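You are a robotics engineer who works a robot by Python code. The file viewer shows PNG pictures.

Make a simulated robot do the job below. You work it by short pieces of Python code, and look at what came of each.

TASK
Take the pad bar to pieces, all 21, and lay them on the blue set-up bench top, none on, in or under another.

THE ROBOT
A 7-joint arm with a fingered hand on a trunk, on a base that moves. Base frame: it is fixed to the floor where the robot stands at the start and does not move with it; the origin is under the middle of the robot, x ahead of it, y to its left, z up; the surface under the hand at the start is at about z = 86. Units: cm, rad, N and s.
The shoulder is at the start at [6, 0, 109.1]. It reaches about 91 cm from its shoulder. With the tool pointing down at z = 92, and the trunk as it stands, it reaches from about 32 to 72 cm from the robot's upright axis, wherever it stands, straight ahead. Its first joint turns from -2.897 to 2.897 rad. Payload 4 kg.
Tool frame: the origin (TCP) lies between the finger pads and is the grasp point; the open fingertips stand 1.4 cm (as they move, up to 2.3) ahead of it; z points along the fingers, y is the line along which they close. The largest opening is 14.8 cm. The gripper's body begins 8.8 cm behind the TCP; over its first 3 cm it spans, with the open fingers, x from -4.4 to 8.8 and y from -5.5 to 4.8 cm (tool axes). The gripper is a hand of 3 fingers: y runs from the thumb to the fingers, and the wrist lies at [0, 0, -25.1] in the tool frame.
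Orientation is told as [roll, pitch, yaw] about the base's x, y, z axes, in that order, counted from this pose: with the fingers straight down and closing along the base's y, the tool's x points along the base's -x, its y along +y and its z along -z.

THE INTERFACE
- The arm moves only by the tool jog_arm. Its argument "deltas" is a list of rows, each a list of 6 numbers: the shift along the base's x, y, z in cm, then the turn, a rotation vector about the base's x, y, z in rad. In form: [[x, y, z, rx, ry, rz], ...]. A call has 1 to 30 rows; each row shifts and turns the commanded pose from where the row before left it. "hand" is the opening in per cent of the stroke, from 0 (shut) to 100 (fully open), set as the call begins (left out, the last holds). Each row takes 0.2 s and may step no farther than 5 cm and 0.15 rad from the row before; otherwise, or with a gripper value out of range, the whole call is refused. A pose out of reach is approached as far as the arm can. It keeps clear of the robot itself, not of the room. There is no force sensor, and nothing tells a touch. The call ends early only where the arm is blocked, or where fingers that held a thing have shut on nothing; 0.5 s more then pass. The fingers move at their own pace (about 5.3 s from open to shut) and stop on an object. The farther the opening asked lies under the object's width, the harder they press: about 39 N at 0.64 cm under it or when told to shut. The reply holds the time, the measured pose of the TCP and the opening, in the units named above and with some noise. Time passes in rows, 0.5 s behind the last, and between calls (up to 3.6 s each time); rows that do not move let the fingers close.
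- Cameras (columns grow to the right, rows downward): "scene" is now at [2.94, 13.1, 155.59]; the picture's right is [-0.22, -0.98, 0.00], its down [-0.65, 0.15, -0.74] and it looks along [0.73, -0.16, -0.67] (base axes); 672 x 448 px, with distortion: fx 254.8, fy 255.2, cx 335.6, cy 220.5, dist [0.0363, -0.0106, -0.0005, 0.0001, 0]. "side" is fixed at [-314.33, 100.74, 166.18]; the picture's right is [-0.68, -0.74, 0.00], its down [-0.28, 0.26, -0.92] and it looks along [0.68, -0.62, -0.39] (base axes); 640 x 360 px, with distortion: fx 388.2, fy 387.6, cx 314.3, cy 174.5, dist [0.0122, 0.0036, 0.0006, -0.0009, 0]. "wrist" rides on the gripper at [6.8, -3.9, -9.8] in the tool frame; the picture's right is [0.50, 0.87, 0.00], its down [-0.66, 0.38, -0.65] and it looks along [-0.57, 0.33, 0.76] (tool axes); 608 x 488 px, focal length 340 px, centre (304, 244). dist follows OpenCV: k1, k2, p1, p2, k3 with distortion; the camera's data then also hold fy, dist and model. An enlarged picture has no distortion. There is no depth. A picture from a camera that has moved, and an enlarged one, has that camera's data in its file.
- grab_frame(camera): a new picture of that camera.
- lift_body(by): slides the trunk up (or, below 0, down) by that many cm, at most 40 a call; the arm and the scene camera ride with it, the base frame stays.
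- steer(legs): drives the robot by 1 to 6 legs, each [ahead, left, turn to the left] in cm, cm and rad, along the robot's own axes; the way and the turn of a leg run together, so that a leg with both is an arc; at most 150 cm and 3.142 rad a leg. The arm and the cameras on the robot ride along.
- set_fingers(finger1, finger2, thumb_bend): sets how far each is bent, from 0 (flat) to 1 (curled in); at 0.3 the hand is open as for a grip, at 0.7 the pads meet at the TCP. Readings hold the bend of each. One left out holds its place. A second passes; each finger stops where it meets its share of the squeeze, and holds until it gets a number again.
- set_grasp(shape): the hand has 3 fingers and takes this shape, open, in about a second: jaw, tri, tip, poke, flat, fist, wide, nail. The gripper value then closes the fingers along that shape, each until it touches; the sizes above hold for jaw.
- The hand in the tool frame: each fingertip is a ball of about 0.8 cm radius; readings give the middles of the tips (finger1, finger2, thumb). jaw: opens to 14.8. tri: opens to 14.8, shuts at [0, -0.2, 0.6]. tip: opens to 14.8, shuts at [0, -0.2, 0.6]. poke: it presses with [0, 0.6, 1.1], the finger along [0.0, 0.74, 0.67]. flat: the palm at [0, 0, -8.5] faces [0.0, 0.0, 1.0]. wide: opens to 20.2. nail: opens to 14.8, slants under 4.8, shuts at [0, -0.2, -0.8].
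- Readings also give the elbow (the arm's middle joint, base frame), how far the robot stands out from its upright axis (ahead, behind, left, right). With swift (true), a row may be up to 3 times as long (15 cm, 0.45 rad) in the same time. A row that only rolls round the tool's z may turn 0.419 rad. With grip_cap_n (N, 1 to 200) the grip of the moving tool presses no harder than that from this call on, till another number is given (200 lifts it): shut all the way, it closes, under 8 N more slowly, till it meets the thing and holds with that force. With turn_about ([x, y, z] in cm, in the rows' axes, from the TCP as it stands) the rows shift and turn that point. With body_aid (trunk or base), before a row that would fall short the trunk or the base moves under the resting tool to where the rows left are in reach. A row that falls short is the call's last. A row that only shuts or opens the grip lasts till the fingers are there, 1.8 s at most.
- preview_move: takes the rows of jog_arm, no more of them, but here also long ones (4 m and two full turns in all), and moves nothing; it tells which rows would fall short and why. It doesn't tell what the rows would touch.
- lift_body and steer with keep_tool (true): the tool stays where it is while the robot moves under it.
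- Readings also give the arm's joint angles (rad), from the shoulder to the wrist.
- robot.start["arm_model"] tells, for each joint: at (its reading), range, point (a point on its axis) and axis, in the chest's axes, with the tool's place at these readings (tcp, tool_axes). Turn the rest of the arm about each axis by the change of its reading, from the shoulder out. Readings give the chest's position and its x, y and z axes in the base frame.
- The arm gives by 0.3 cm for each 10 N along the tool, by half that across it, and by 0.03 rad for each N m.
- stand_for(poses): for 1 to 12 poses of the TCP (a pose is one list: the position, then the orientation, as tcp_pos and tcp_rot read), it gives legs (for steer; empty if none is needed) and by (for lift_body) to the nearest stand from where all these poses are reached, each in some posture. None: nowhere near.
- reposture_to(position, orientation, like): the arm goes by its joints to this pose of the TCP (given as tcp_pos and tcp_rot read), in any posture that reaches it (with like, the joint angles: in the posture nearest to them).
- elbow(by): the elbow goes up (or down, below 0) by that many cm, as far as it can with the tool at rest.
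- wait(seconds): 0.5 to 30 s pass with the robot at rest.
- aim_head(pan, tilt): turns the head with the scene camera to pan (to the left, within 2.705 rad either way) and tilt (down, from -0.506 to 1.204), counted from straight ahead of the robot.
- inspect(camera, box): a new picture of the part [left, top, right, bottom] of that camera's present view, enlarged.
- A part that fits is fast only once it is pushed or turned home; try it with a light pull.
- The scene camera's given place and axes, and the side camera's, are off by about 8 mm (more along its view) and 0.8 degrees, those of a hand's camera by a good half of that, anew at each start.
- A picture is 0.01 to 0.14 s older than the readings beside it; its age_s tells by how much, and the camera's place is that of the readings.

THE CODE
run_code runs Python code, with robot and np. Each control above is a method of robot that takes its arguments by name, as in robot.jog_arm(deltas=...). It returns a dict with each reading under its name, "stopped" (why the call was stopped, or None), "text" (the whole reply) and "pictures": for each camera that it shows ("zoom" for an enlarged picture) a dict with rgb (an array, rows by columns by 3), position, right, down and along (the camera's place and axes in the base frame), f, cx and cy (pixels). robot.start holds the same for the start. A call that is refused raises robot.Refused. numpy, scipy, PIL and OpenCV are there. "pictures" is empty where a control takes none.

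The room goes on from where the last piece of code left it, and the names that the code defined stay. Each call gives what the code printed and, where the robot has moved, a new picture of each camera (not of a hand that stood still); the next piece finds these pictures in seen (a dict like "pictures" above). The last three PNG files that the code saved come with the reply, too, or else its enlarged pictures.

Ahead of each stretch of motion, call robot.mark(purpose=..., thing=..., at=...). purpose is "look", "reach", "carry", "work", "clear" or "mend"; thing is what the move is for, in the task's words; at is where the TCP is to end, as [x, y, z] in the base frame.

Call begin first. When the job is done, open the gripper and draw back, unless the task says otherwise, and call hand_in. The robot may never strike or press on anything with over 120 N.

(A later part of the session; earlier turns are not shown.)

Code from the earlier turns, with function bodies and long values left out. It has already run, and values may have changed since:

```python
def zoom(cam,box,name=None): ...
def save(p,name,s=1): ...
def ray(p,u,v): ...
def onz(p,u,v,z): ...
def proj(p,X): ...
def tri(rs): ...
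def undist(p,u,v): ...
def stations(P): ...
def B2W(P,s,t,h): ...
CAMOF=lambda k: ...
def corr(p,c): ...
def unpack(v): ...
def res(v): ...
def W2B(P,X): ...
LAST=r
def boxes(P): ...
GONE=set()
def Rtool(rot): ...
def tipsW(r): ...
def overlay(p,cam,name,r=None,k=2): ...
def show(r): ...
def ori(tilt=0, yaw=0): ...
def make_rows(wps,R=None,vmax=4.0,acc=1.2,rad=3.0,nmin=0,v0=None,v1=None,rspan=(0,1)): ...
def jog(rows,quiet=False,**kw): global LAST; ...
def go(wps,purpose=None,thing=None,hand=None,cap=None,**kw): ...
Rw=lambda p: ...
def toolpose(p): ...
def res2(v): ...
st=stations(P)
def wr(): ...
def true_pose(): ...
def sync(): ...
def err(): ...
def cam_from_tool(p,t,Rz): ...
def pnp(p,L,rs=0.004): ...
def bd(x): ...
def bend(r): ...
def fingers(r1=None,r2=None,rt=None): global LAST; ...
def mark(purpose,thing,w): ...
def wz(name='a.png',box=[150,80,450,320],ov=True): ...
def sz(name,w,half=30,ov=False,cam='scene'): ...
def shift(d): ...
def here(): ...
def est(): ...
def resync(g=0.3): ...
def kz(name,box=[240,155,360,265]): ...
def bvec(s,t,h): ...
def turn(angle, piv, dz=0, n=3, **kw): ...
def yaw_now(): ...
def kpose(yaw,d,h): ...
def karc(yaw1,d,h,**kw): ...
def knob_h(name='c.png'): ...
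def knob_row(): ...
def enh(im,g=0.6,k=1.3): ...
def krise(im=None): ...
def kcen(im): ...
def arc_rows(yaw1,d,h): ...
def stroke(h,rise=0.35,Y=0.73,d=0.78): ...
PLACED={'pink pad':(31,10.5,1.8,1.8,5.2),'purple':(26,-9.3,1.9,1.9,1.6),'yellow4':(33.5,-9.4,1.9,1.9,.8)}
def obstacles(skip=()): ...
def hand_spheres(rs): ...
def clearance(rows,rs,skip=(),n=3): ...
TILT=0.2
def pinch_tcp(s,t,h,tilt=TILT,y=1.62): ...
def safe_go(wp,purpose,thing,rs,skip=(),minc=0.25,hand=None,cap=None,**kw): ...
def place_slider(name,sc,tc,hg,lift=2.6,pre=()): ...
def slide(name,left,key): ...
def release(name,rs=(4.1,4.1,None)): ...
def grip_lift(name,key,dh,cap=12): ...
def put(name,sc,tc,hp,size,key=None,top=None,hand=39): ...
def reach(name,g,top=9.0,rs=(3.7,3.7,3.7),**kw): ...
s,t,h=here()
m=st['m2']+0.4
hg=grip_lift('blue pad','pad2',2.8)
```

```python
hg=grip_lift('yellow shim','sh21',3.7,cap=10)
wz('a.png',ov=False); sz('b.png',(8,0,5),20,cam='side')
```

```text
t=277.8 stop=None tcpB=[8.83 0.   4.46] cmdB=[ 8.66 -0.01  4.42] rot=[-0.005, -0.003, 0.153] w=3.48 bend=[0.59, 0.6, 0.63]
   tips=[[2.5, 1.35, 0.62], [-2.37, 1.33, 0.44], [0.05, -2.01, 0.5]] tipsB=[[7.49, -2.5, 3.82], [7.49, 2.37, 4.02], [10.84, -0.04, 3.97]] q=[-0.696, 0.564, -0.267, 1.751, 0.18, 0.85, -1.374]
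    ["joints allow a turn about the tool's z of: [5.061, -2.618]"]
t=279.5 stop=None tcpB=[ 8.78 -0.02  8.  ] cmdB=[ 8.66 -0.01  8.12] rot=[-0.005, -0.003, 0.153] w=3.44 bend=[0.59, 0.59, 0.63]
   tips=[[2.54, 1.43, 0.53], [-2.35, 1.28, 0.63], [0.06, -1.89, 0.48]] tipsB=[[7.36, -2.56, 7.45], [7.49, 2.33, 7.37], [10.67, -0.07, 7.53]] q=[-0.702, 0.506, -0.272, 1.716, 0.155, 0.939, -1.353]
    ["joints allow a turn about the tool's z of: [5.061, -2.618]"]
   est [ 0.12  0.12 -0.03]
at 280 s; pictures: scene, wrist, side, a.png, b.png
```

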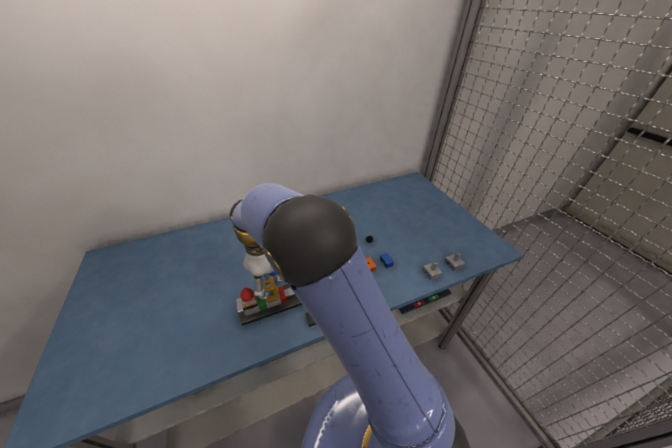

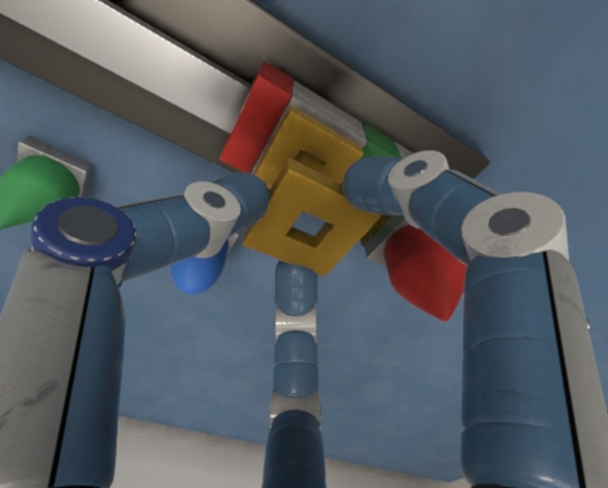

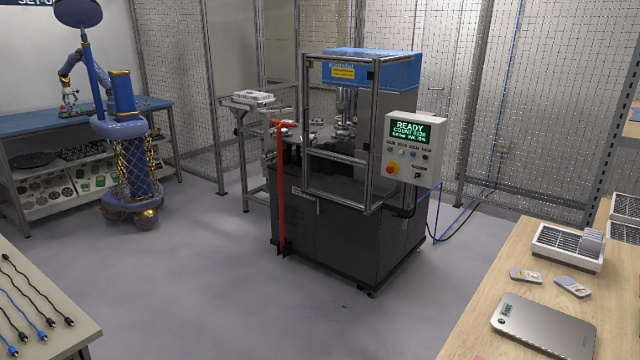

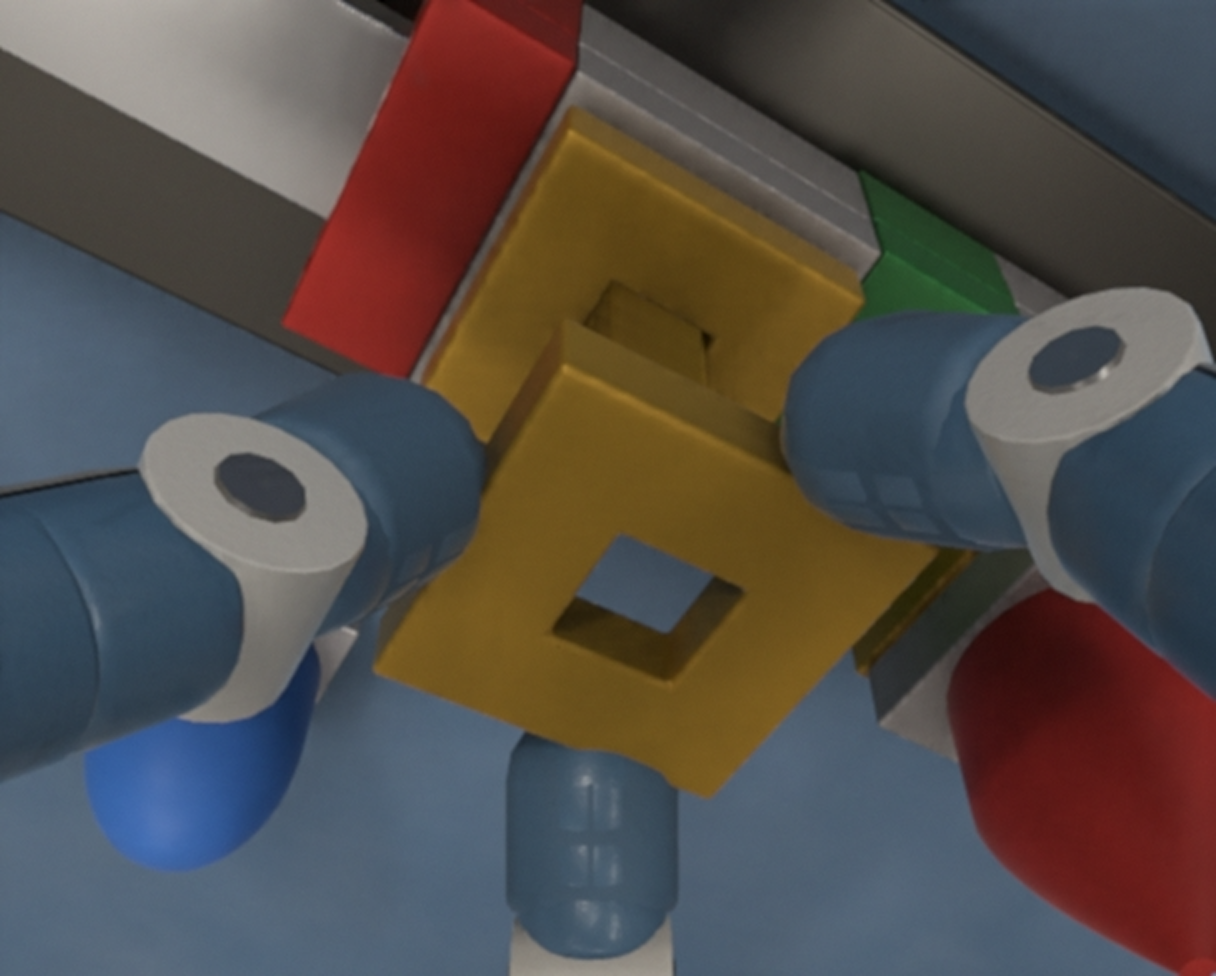

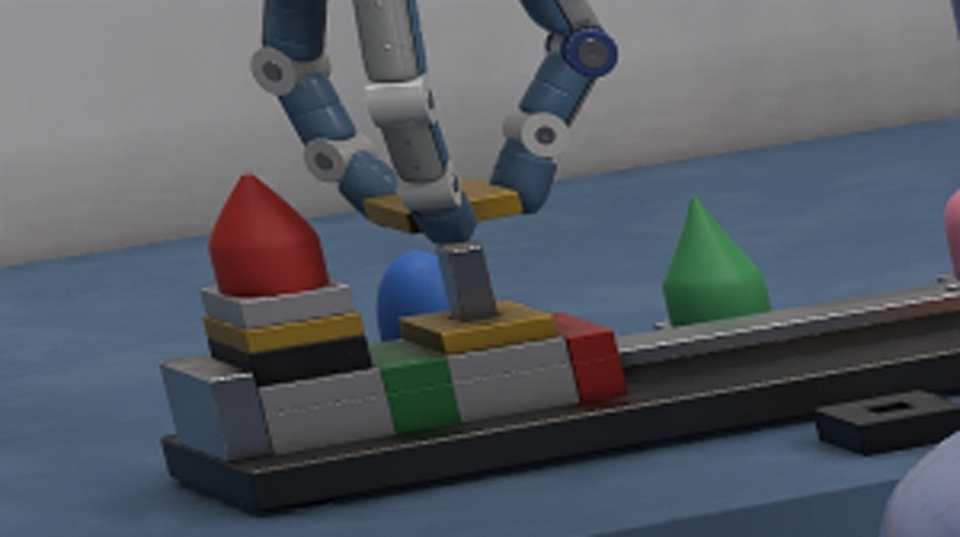

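```python
put('yellow shim',10.2,-9.3,0.0,(1.9,1.9,0.8),key='yellow2a',top=8.7)
reach('red spacer',pinch_tcp(11.15,0,1.75),top=8.2,rs=(4.05,4.05,4.05),hand=44,R=ori(TILT),rspan=(0.2,0.85),minc=0.15)
```

```text
carry yellow shim 12 [(0.87, 'plate'), (1.09, 'post2'), (1.31, 'black3')] every row is in reach
t=282.4 stop=None tcpB=[10.75 -9.37 -0.01] cmdB=[10.6 -9.3  0. ] rot=[-0.005, -0.003, 0.153] w=3.44 bend=[0.59, 0.6, 0.63]
   tips=[[2.54, 1.43, 0.53], [-2.41, 1.34, 0.44], [0.06, -1.89, 0.48]] tipsB=[[9.33, -11.91, -0.56], [9.4, -6.96, -0.45], [12.64, -9.42, -0.48]] q=[-0.742, 0.445, -0.248, 2.145, 0.185, 0.571, -1.363]
    ["joints allow a turn about the tool's z of: [5.236, -2.793]"]
   est [10.83 -9.23 -0.02] off by [ 0.23  0.07 -0.02]
t=283.7 stop=None tcpB=[10.71 -9.38  0.01] cmdB=[10.67 -9.28 -0.01] rot=[-0.005, -0.003, 0.153] w=5.81 bend=[0.54, 0.54, 0.55]
   tips=[[3.31, 1.96, 0.57], [-3.32, 1.95, 0.61], [0.0, -3.73, 0.64]] tipsB=[[8.76, -12.7, -0.58], [8.75, -6.07, -0.6], [14.44, -9.36, -0.61]] q=[-0.742, 0.443, -0.248, 2.145, 0.185, 0.571, -1.361]
    ["joints allow a turn about the tool's z of: [5.236, -2.793]"]
reach red spacer 11 [(0.28, 'black3'), (0.37, 'plate'), (0.45, 'r')] every row is in reach
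t=286.2 stop=None tcpB=[12.49 -0.13  2.73] cmdB=[12.61 -0.    2.71] rot=[-0.204, -0.002, 0.151] w=6.43 bend=[0.53, 0.53, 0.52]
   tips=[[3.53, 2.0, 0.6], [-3.35, 2.01, 0.57], [-0.05, -4.04, 0.61]] tipsB=[[10.66, -3.66, 1.73], [10.63, 3.22, 1.77], [16.57, -0.08, 2.95]] q=[-0.782, 0.627, -0.353, 1.745, 0.014, 0.866, -1.244]
    ["joints allow a turn about the tool's z of: [5.061, -2.443]"]
   est [12.4   0.09  2.71] off by [-0.21  0.09  0.  ]
at 286 s; pictures: scene, wrist, side, a.png, b.png, c.png
```

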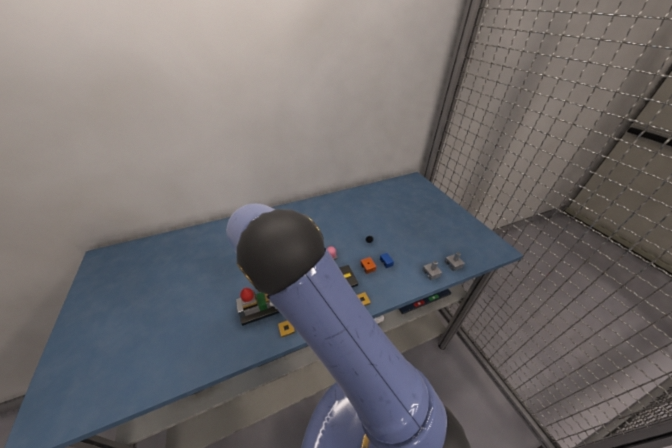

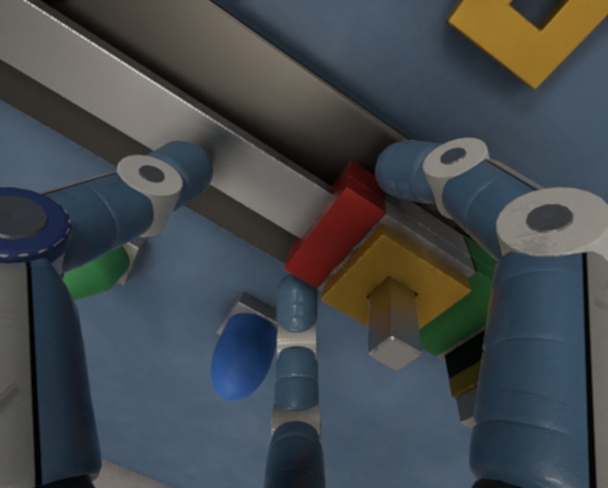

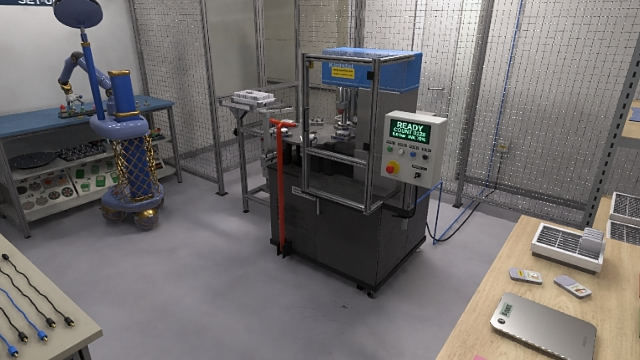

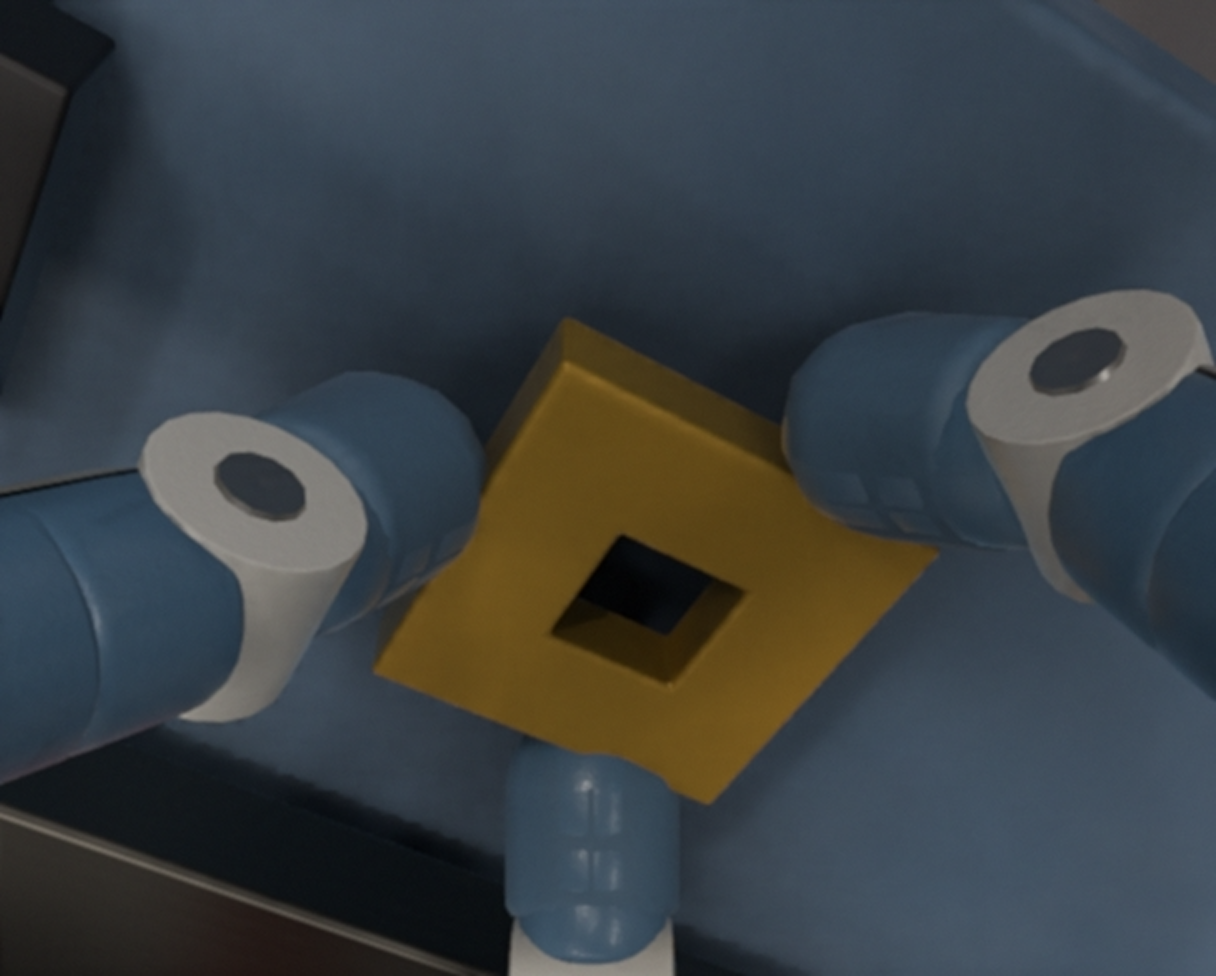

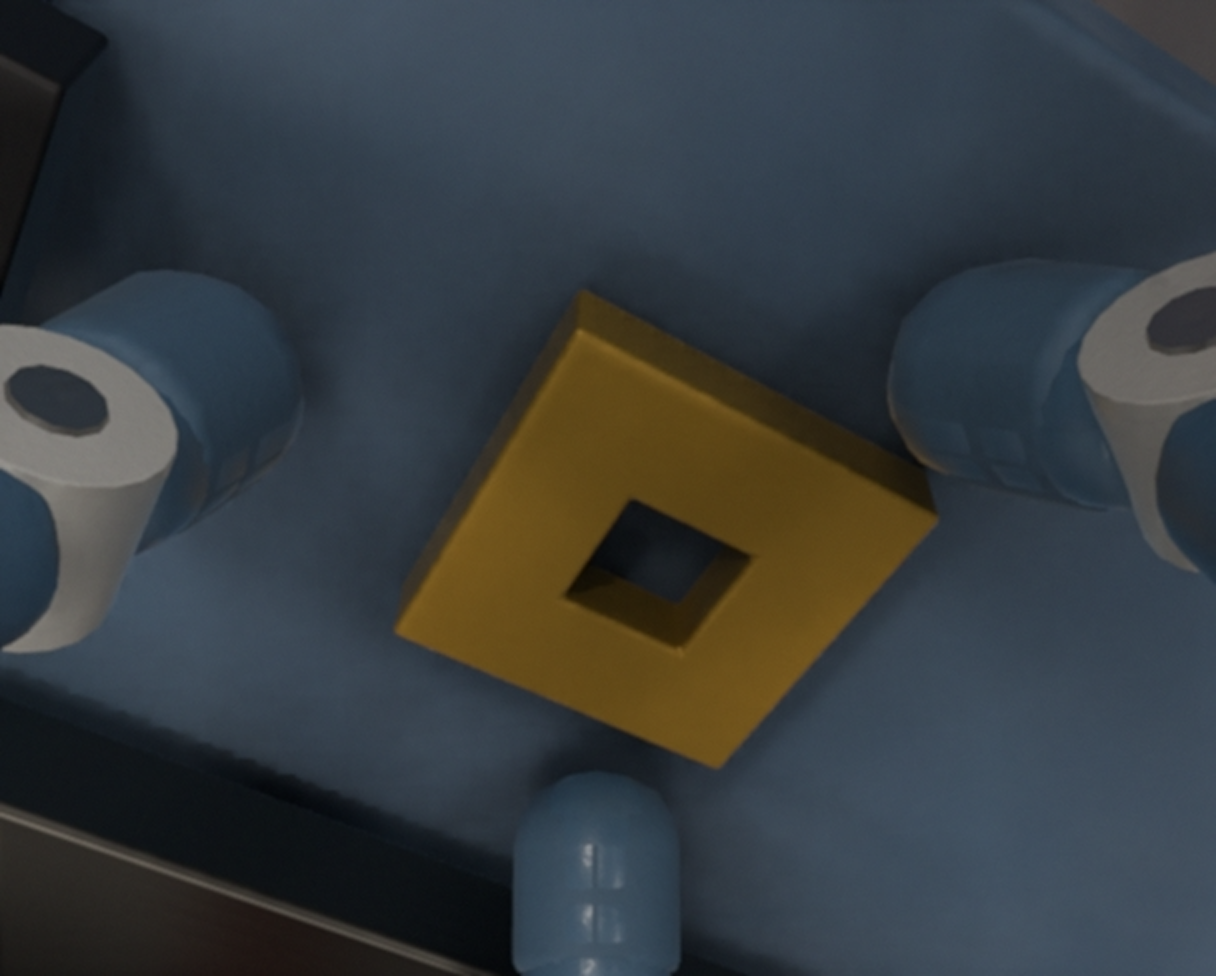

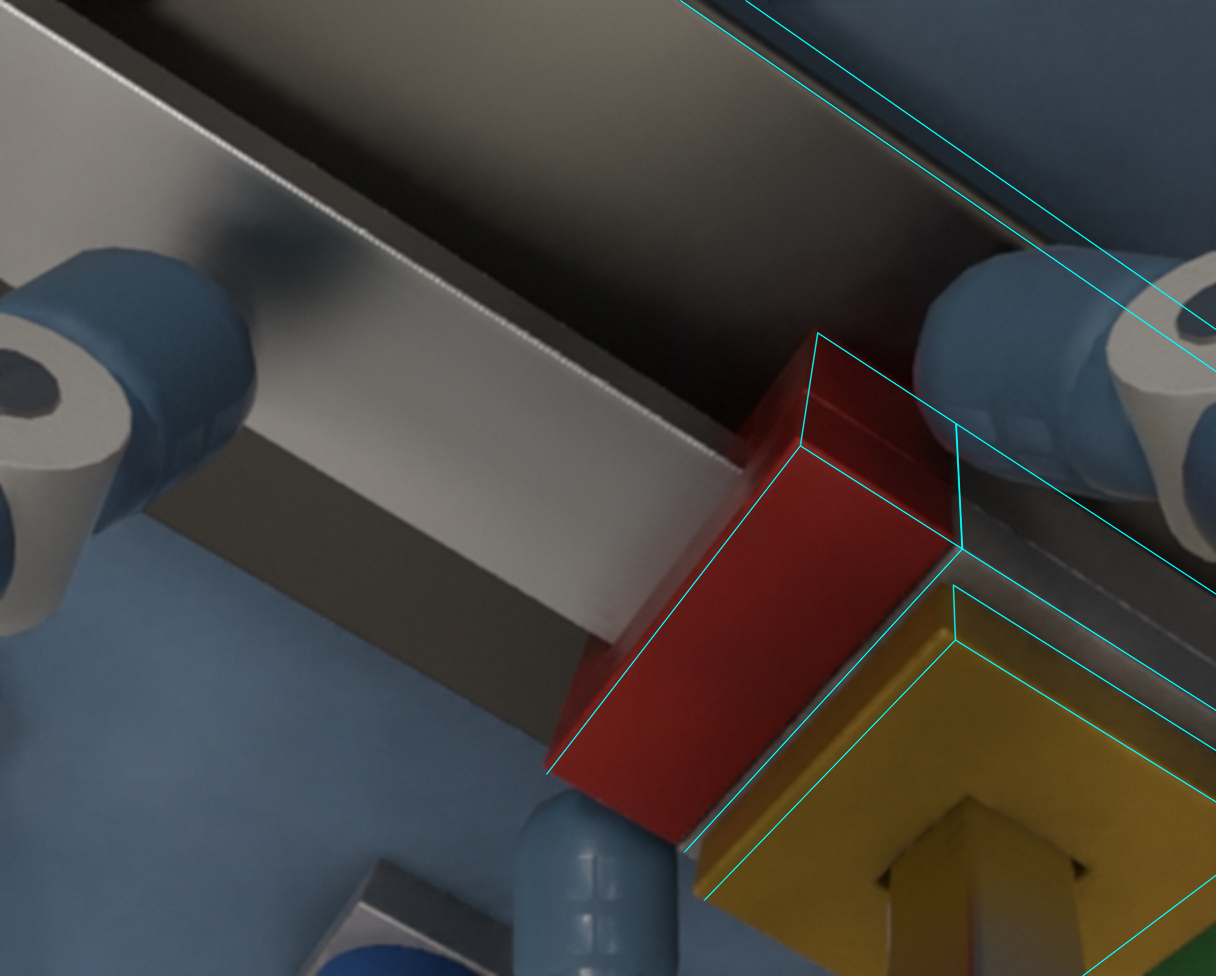

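```python
hg=slide('red spacer',st['r'],'r'); wz('a.png'); sz('b.png',(18,0,2),30,cam='side',ov=True)
```

```text
t=287.5 stop=None tcpB=[12.49 -0.12  2.76] cmdB=[12.55  0.03  2.71] rot=[-0.204, -0.004, 0.151] w=4.84 bend=[0.56, 0.58, 0.52]
   tips=[[3.03, 1.51, 0.74], [-2.59, 1.35, 0.57], [-0.05, -4.04, 0.61]] tipsB=[[11.17, -3.15, 1.71], [11.28, 2.47, 1.94], [16.57, -0.07, 2.98]] q=[-0.782, 0.625, -0.353, 1.745, 0.014, 0.866, -1.246]
work red spacer 13 [(0.2, 'c2'), (0.61, 'rail'), (0.62, 'sh20')] every row is in reach
Traceback (most recent call last):
  File "code58", line 1, in <module>
    hg=slide('red spacer',st['r'],'r'); wz('a.png'); sz('b.png',(18,0,2),30,cam='side',ov=True)
  File "code46", line 3, in slide
    r=safe_go([(s+28.5-left,0,h+0.02)],'work',name,(3.4,3.4,4.1),vmax=2.2,acc=0.45); print('   est',est()-here()); return h
  File "code43", line 5, in safe_go
    assert c[0][0]>minc and pv.startswith('every')
           ^^^^^^^^^^^^^^^^^^^^^^^^^^^^^^^^^^^^^^^
AssertionError
at 287 s; pictures: scene, wrist, side
```

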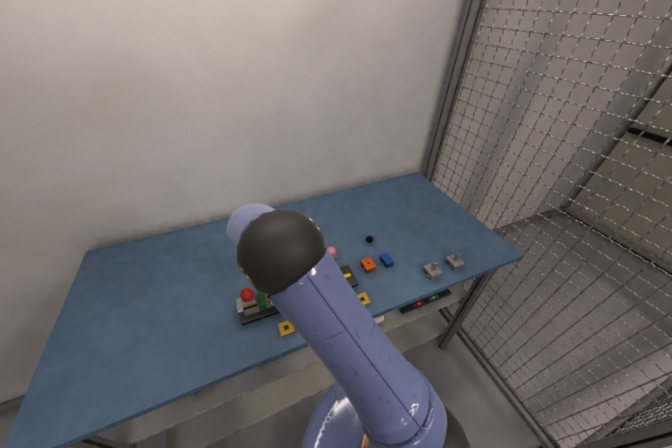

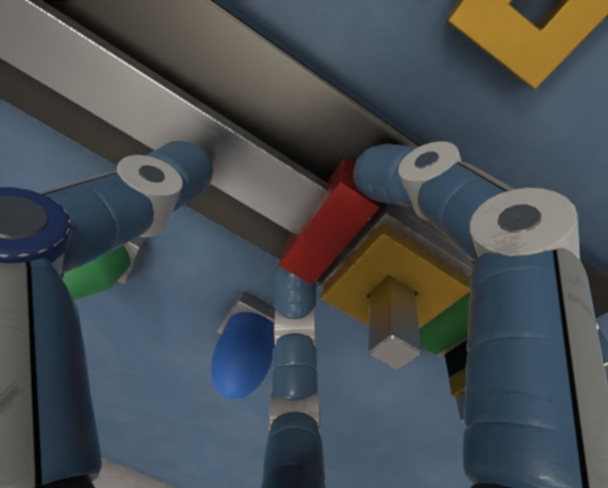

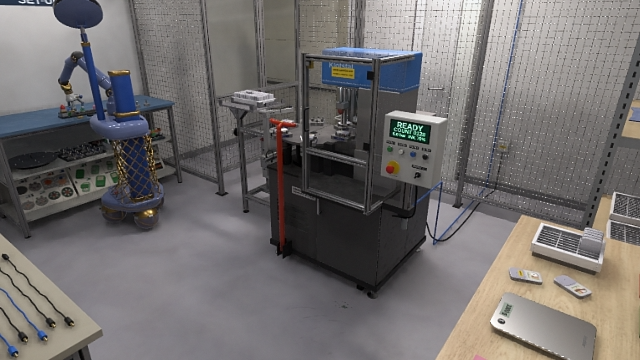

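```python
def slide(name,left,key,pinch=True):
    if pinch: fingers(2.6,2.6)
    s,t,h=here(); GONE.add(key)
    r=safe_go([(s+28.5-left,0,h+0.04)],'work',name,(3.4,3.4,4.1),vmax=2.0,acc=0.45,minc=0.05); print('   est',est()-here()); return h
hg=slide('red spacer',st['r'],'r',pinch=False); wz('a.png'); sz('b.png',(18,0,2),30,cam='side',ov=True)
```

```text
work red spacer 14 [(0.19, 'c2'), (0.61, 'rail'), (0.62, 'sh20')] every row is in reach
t=290.6 stop=None tcpB=[30.77 -0.13  2.78] cmdB=[30.75  0.    2.75] rot=[-0.202, -0.002, 0.151] w=4.85 bend=[0.56, 0.58, 0.52]
   tips=[[3.06, 1.52, 0.73], [-2.51, 1.69, 0.6], [-0.05, -4.04, 0.61]] tipsB=[[29.44, -3.19, 1.75], [29.23, 2.38, 1.86], [34.85, -0.08, 2.99]] q=[-0.429, 0.559, -0.387, 1.88, -0.002, 0.724, -1.621]
    ["joints allow a turn about the tool's z of: [5.585, -2.269]"]
   est [-0.01  0.09 -0.04]
at 291 s; pictures: scene, wrist, side, a.png, b.png
```

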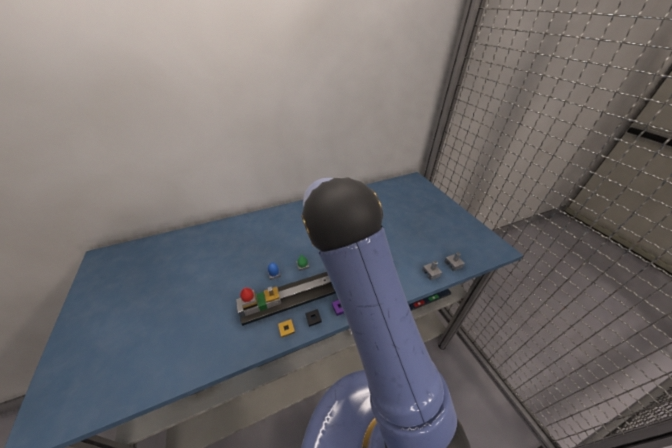

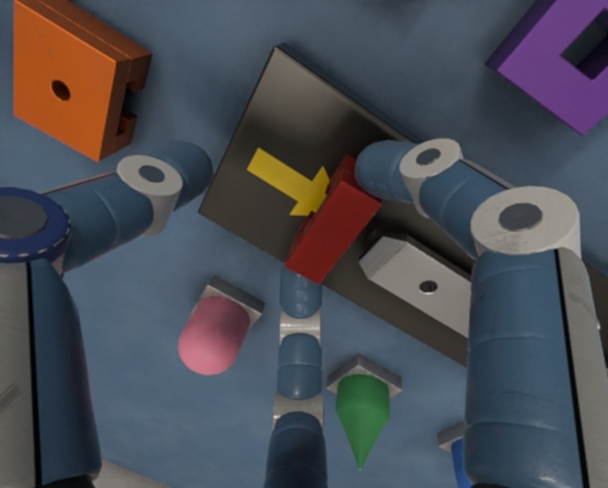

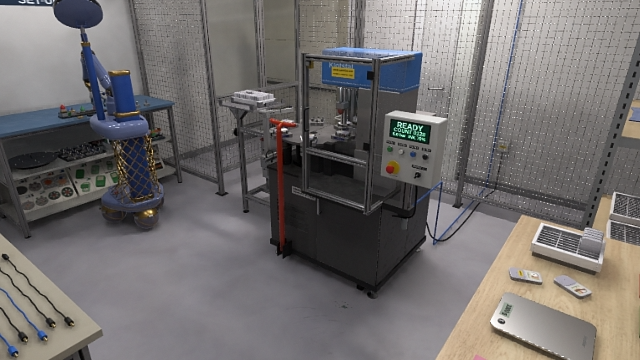

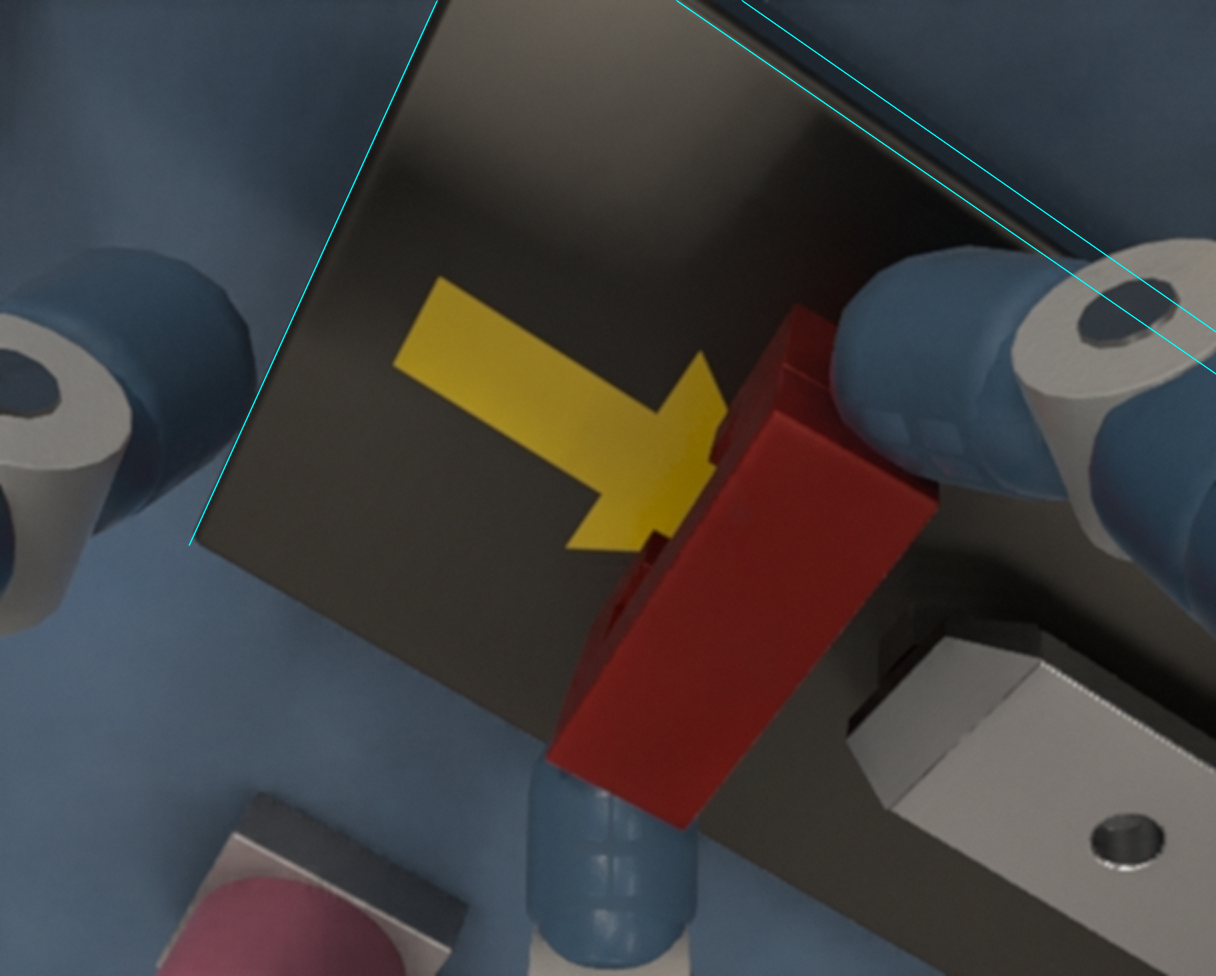

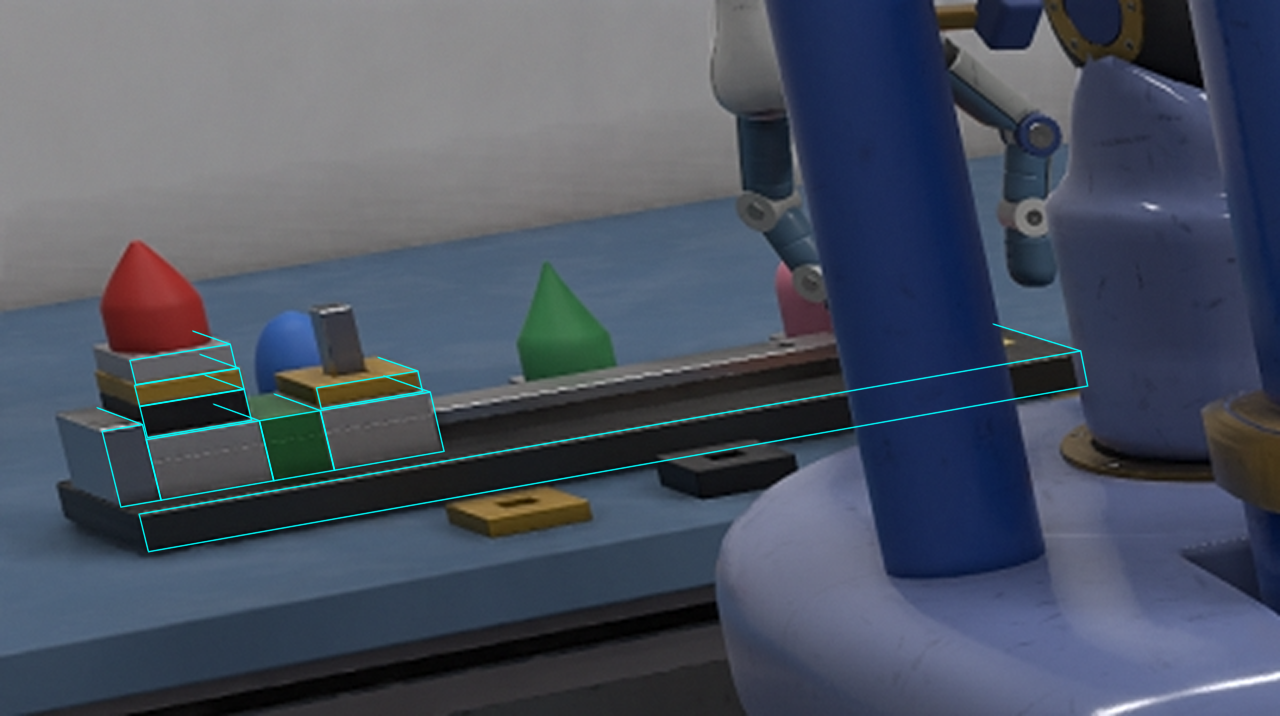

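```python
place_slider('red spacer',53.7,1.5,hg,lift=2.6); wz('a.png',ov=False)
release('red spacer'); PLACED['red sp']=(53.7,1.5,0.8,2.2,2.4); wz('b.png',ov=False)
s,t,h=here(); m=st['m2']+0.35
r=safe_go([(s,t,6.5),(m,0,9.3),(m,0,3.76)],'reach','yellow shim',(3.9,3.9,3.9),hand=42,R=ori(),rad=3,vmax=4.5,acc=1.0,v1=0.45,rspan=(0.2,0.7),minc=0.15); resync(); wz('c.png')
```

```text
carry red spacer 16 [(1.05, 'plate'), (1.5, 'rail'), (2.55, 'clamp')] every row is in reach
t=294.1 stop=None tcpB=[55.11  1.2   1.25] cmdB=[55.16  1.5   1.23] rot=[-0.204, -0.002, 0.151] w=4.85 bend=[0.56, 0.58, 0.52]
   tips=[[3.06, 1.52, 0.73], [-2.51, 1.69, 0.6], [-0.05, -4.04, 0.61]] tipsB=[[53.78, -1.86, 0.22], [53.57, 3.71, 0.32], [59.19, 1.26, 1.47]] q=[0.119, 0.775, -0.358, 1.527, 0.103, 0.771, -2.159]
    ["joints allow a turn about the tool's z of: [5.76, -1.571]"]
   est [55.15  1.48  1.27] off by [-0.01 -0.02  0.04]
t=295.2 stop=None tcpB=[55.11  1.2   1.29] cmdB=[55.16  1.49  1.24] rot=[-0.204, -0.004, 0.151] w=5.54 bend=[0.52, 0.52, 0.52]
   tips=[[3.65, 1.91, 0.6], [-3.53, 1.97, 0.51], [-0.05, -4.04, 0.61]] tipsB=[[53.37, -2.45, 0.3], [53.28, 4.73, 0.4], [59.19, 1.26, 1.51]] q=[0.119, 0.773, -0.358, 1.527, 0.103, 0.771, -2.159]
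reach yellow shim 20 [(0.29, 'red sp'), (0.55, 'c2'), (0.61, 'g')] every row is in reach
t=299.6 stop=None tcpB=[ 8.81 -0.21  3.82] cmdB=[ 8.63 -0.    3.76] rot=[-0.009, 0.001, 0.15] w=6.12 bend=[0.53, 0.53, 0.54]
   tips=[[3.4, 1.86, 0.6], [-3.4, 1.98, 0.59], [-0.01, -3.85, 0.64]] tipsB=[[6.96, -3.61, 3.2], [6.83, 3.19, 3.21], [12.66, -0.19, 3.21]] q=[-0.648, 0.571, -0.201, 1.752, 0.136, 0.834, -1.333]
    ["joints allow a turn about the tool's z of: [5.061, -2.618]"]
   est [ 8.78 -0.01  3.76] off by [ 0.15 -0.01  0.  ]
at 300 s; pictures: scene, wrist, side, a.png, b.png, c.png
```

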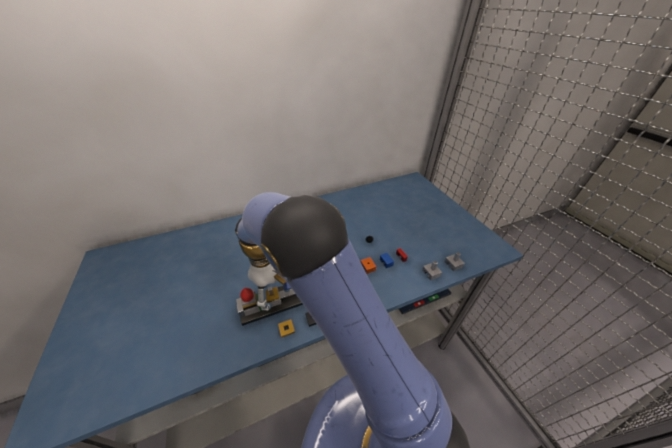

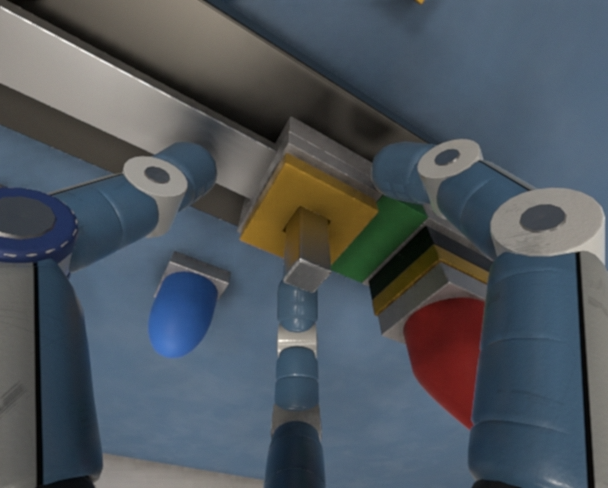

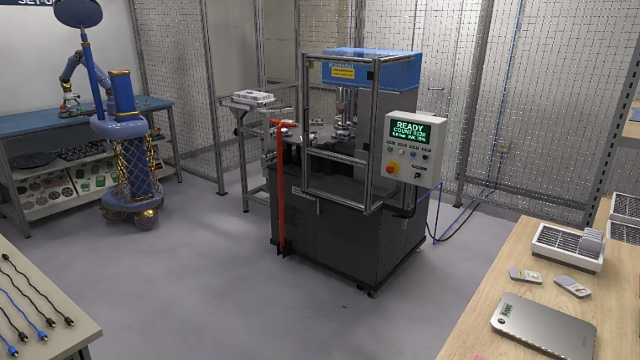

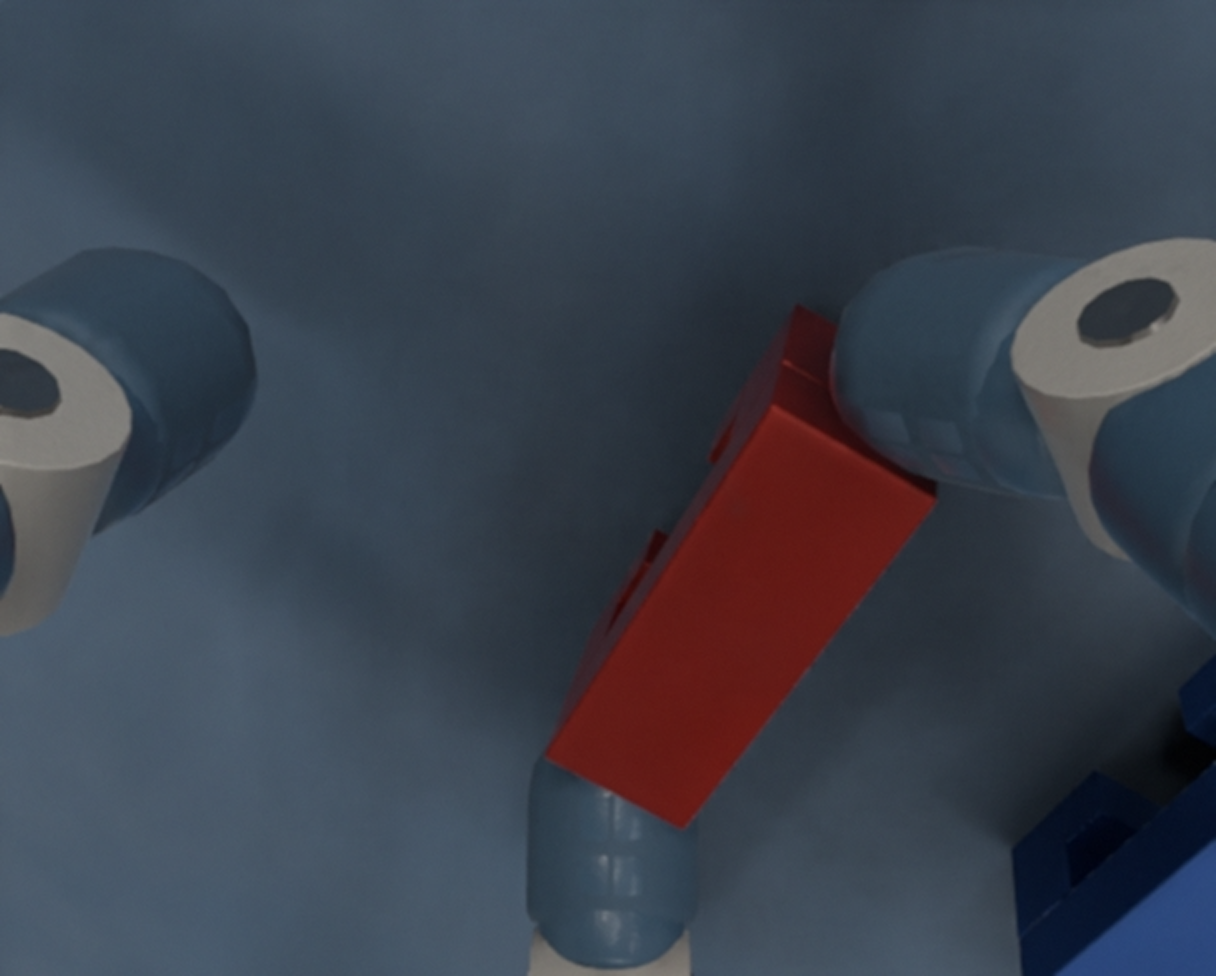

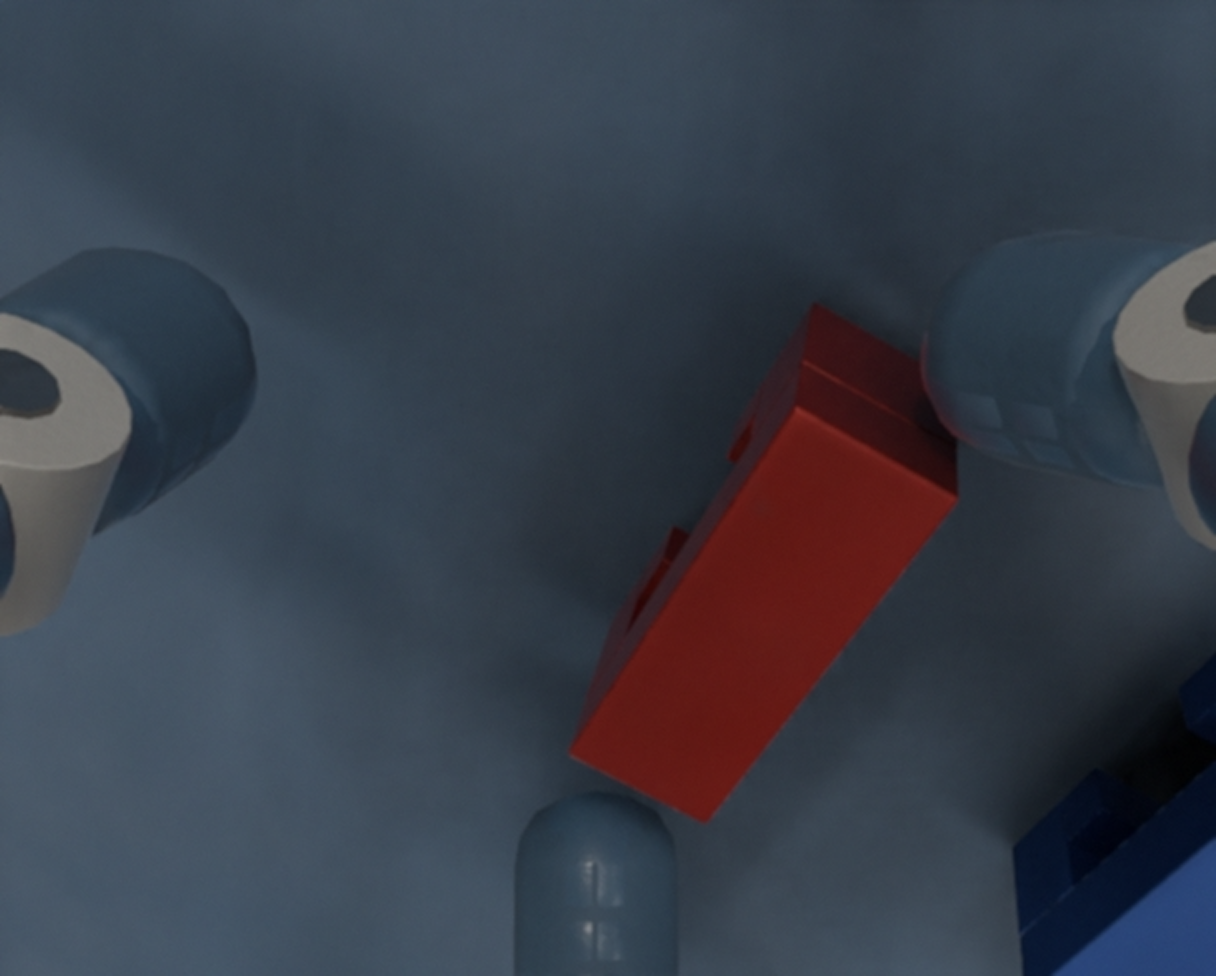

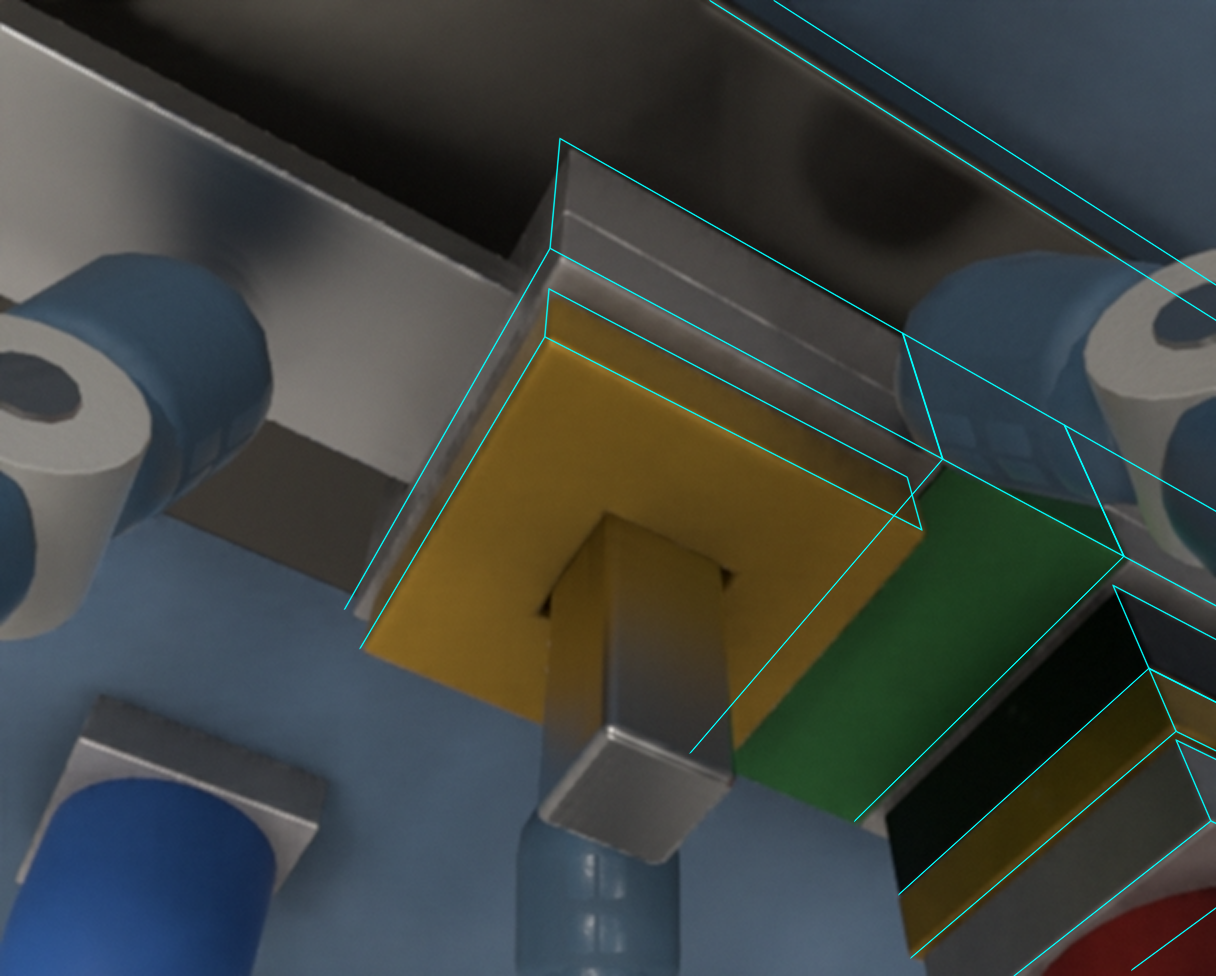

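```python
hg=grip_lift('yellow shim','sh20',4.5,cap=9)
wz('a.png',ov=False); sz('b.png',(8,0,5),20,cam='side')
```

```text
t=301.4 stop=None tcpB=[ 8.86 -0.2   3.82] cmdB=[ 8.67 -0.    3.76] rot=[-0.009, 0.001, 0.149] w=3.46 bend=[0.59, 0.59, 0.63]
   tips=[[2.58, 1.48, 0.49], [-2.51, 1.29, 0.48], [-0.02, -1.96, 0.56]] tipsB=[[7.38, -2.78, 3.32], [7.57, 2.31, 3.32], [10.82, -0.19, 3.28]] q=[-0.646, 0.571, -0.201, 1.754, 0.138, 0.833, -1.335]
    ["joints allow a turn about the tool's z of: [5.061, -2.618]"]
t=303.3 stop=None tcpB=[ 8.65 -0.14  8.47] cmdB=[ 8.67 -0.    8.26] rot=[-0.011, -0.001, 0.15] w=3.33 bend=[0.59, 0.6, 0.64]
   tips=[[2.41, 1.39, 0.51], [-2.33, 1.42, 0.58], [0.01, -1.74, 0.45]] tipsB=[[7.26, -2.55, 7.94], [7.23, 2.19, 7.87], [10.39, -0.15, 8.04]] q=[-0.675, 0.501, -0.236, 1.712, 0.129, 0.946, -1.328]
    ["joints allow a turn about the tool's z of: [5.061, -2.618]"]
   est [0.08 0.12 0.08]
at 303 s; pictures: scene, wrist, side, a.png, b.png
```

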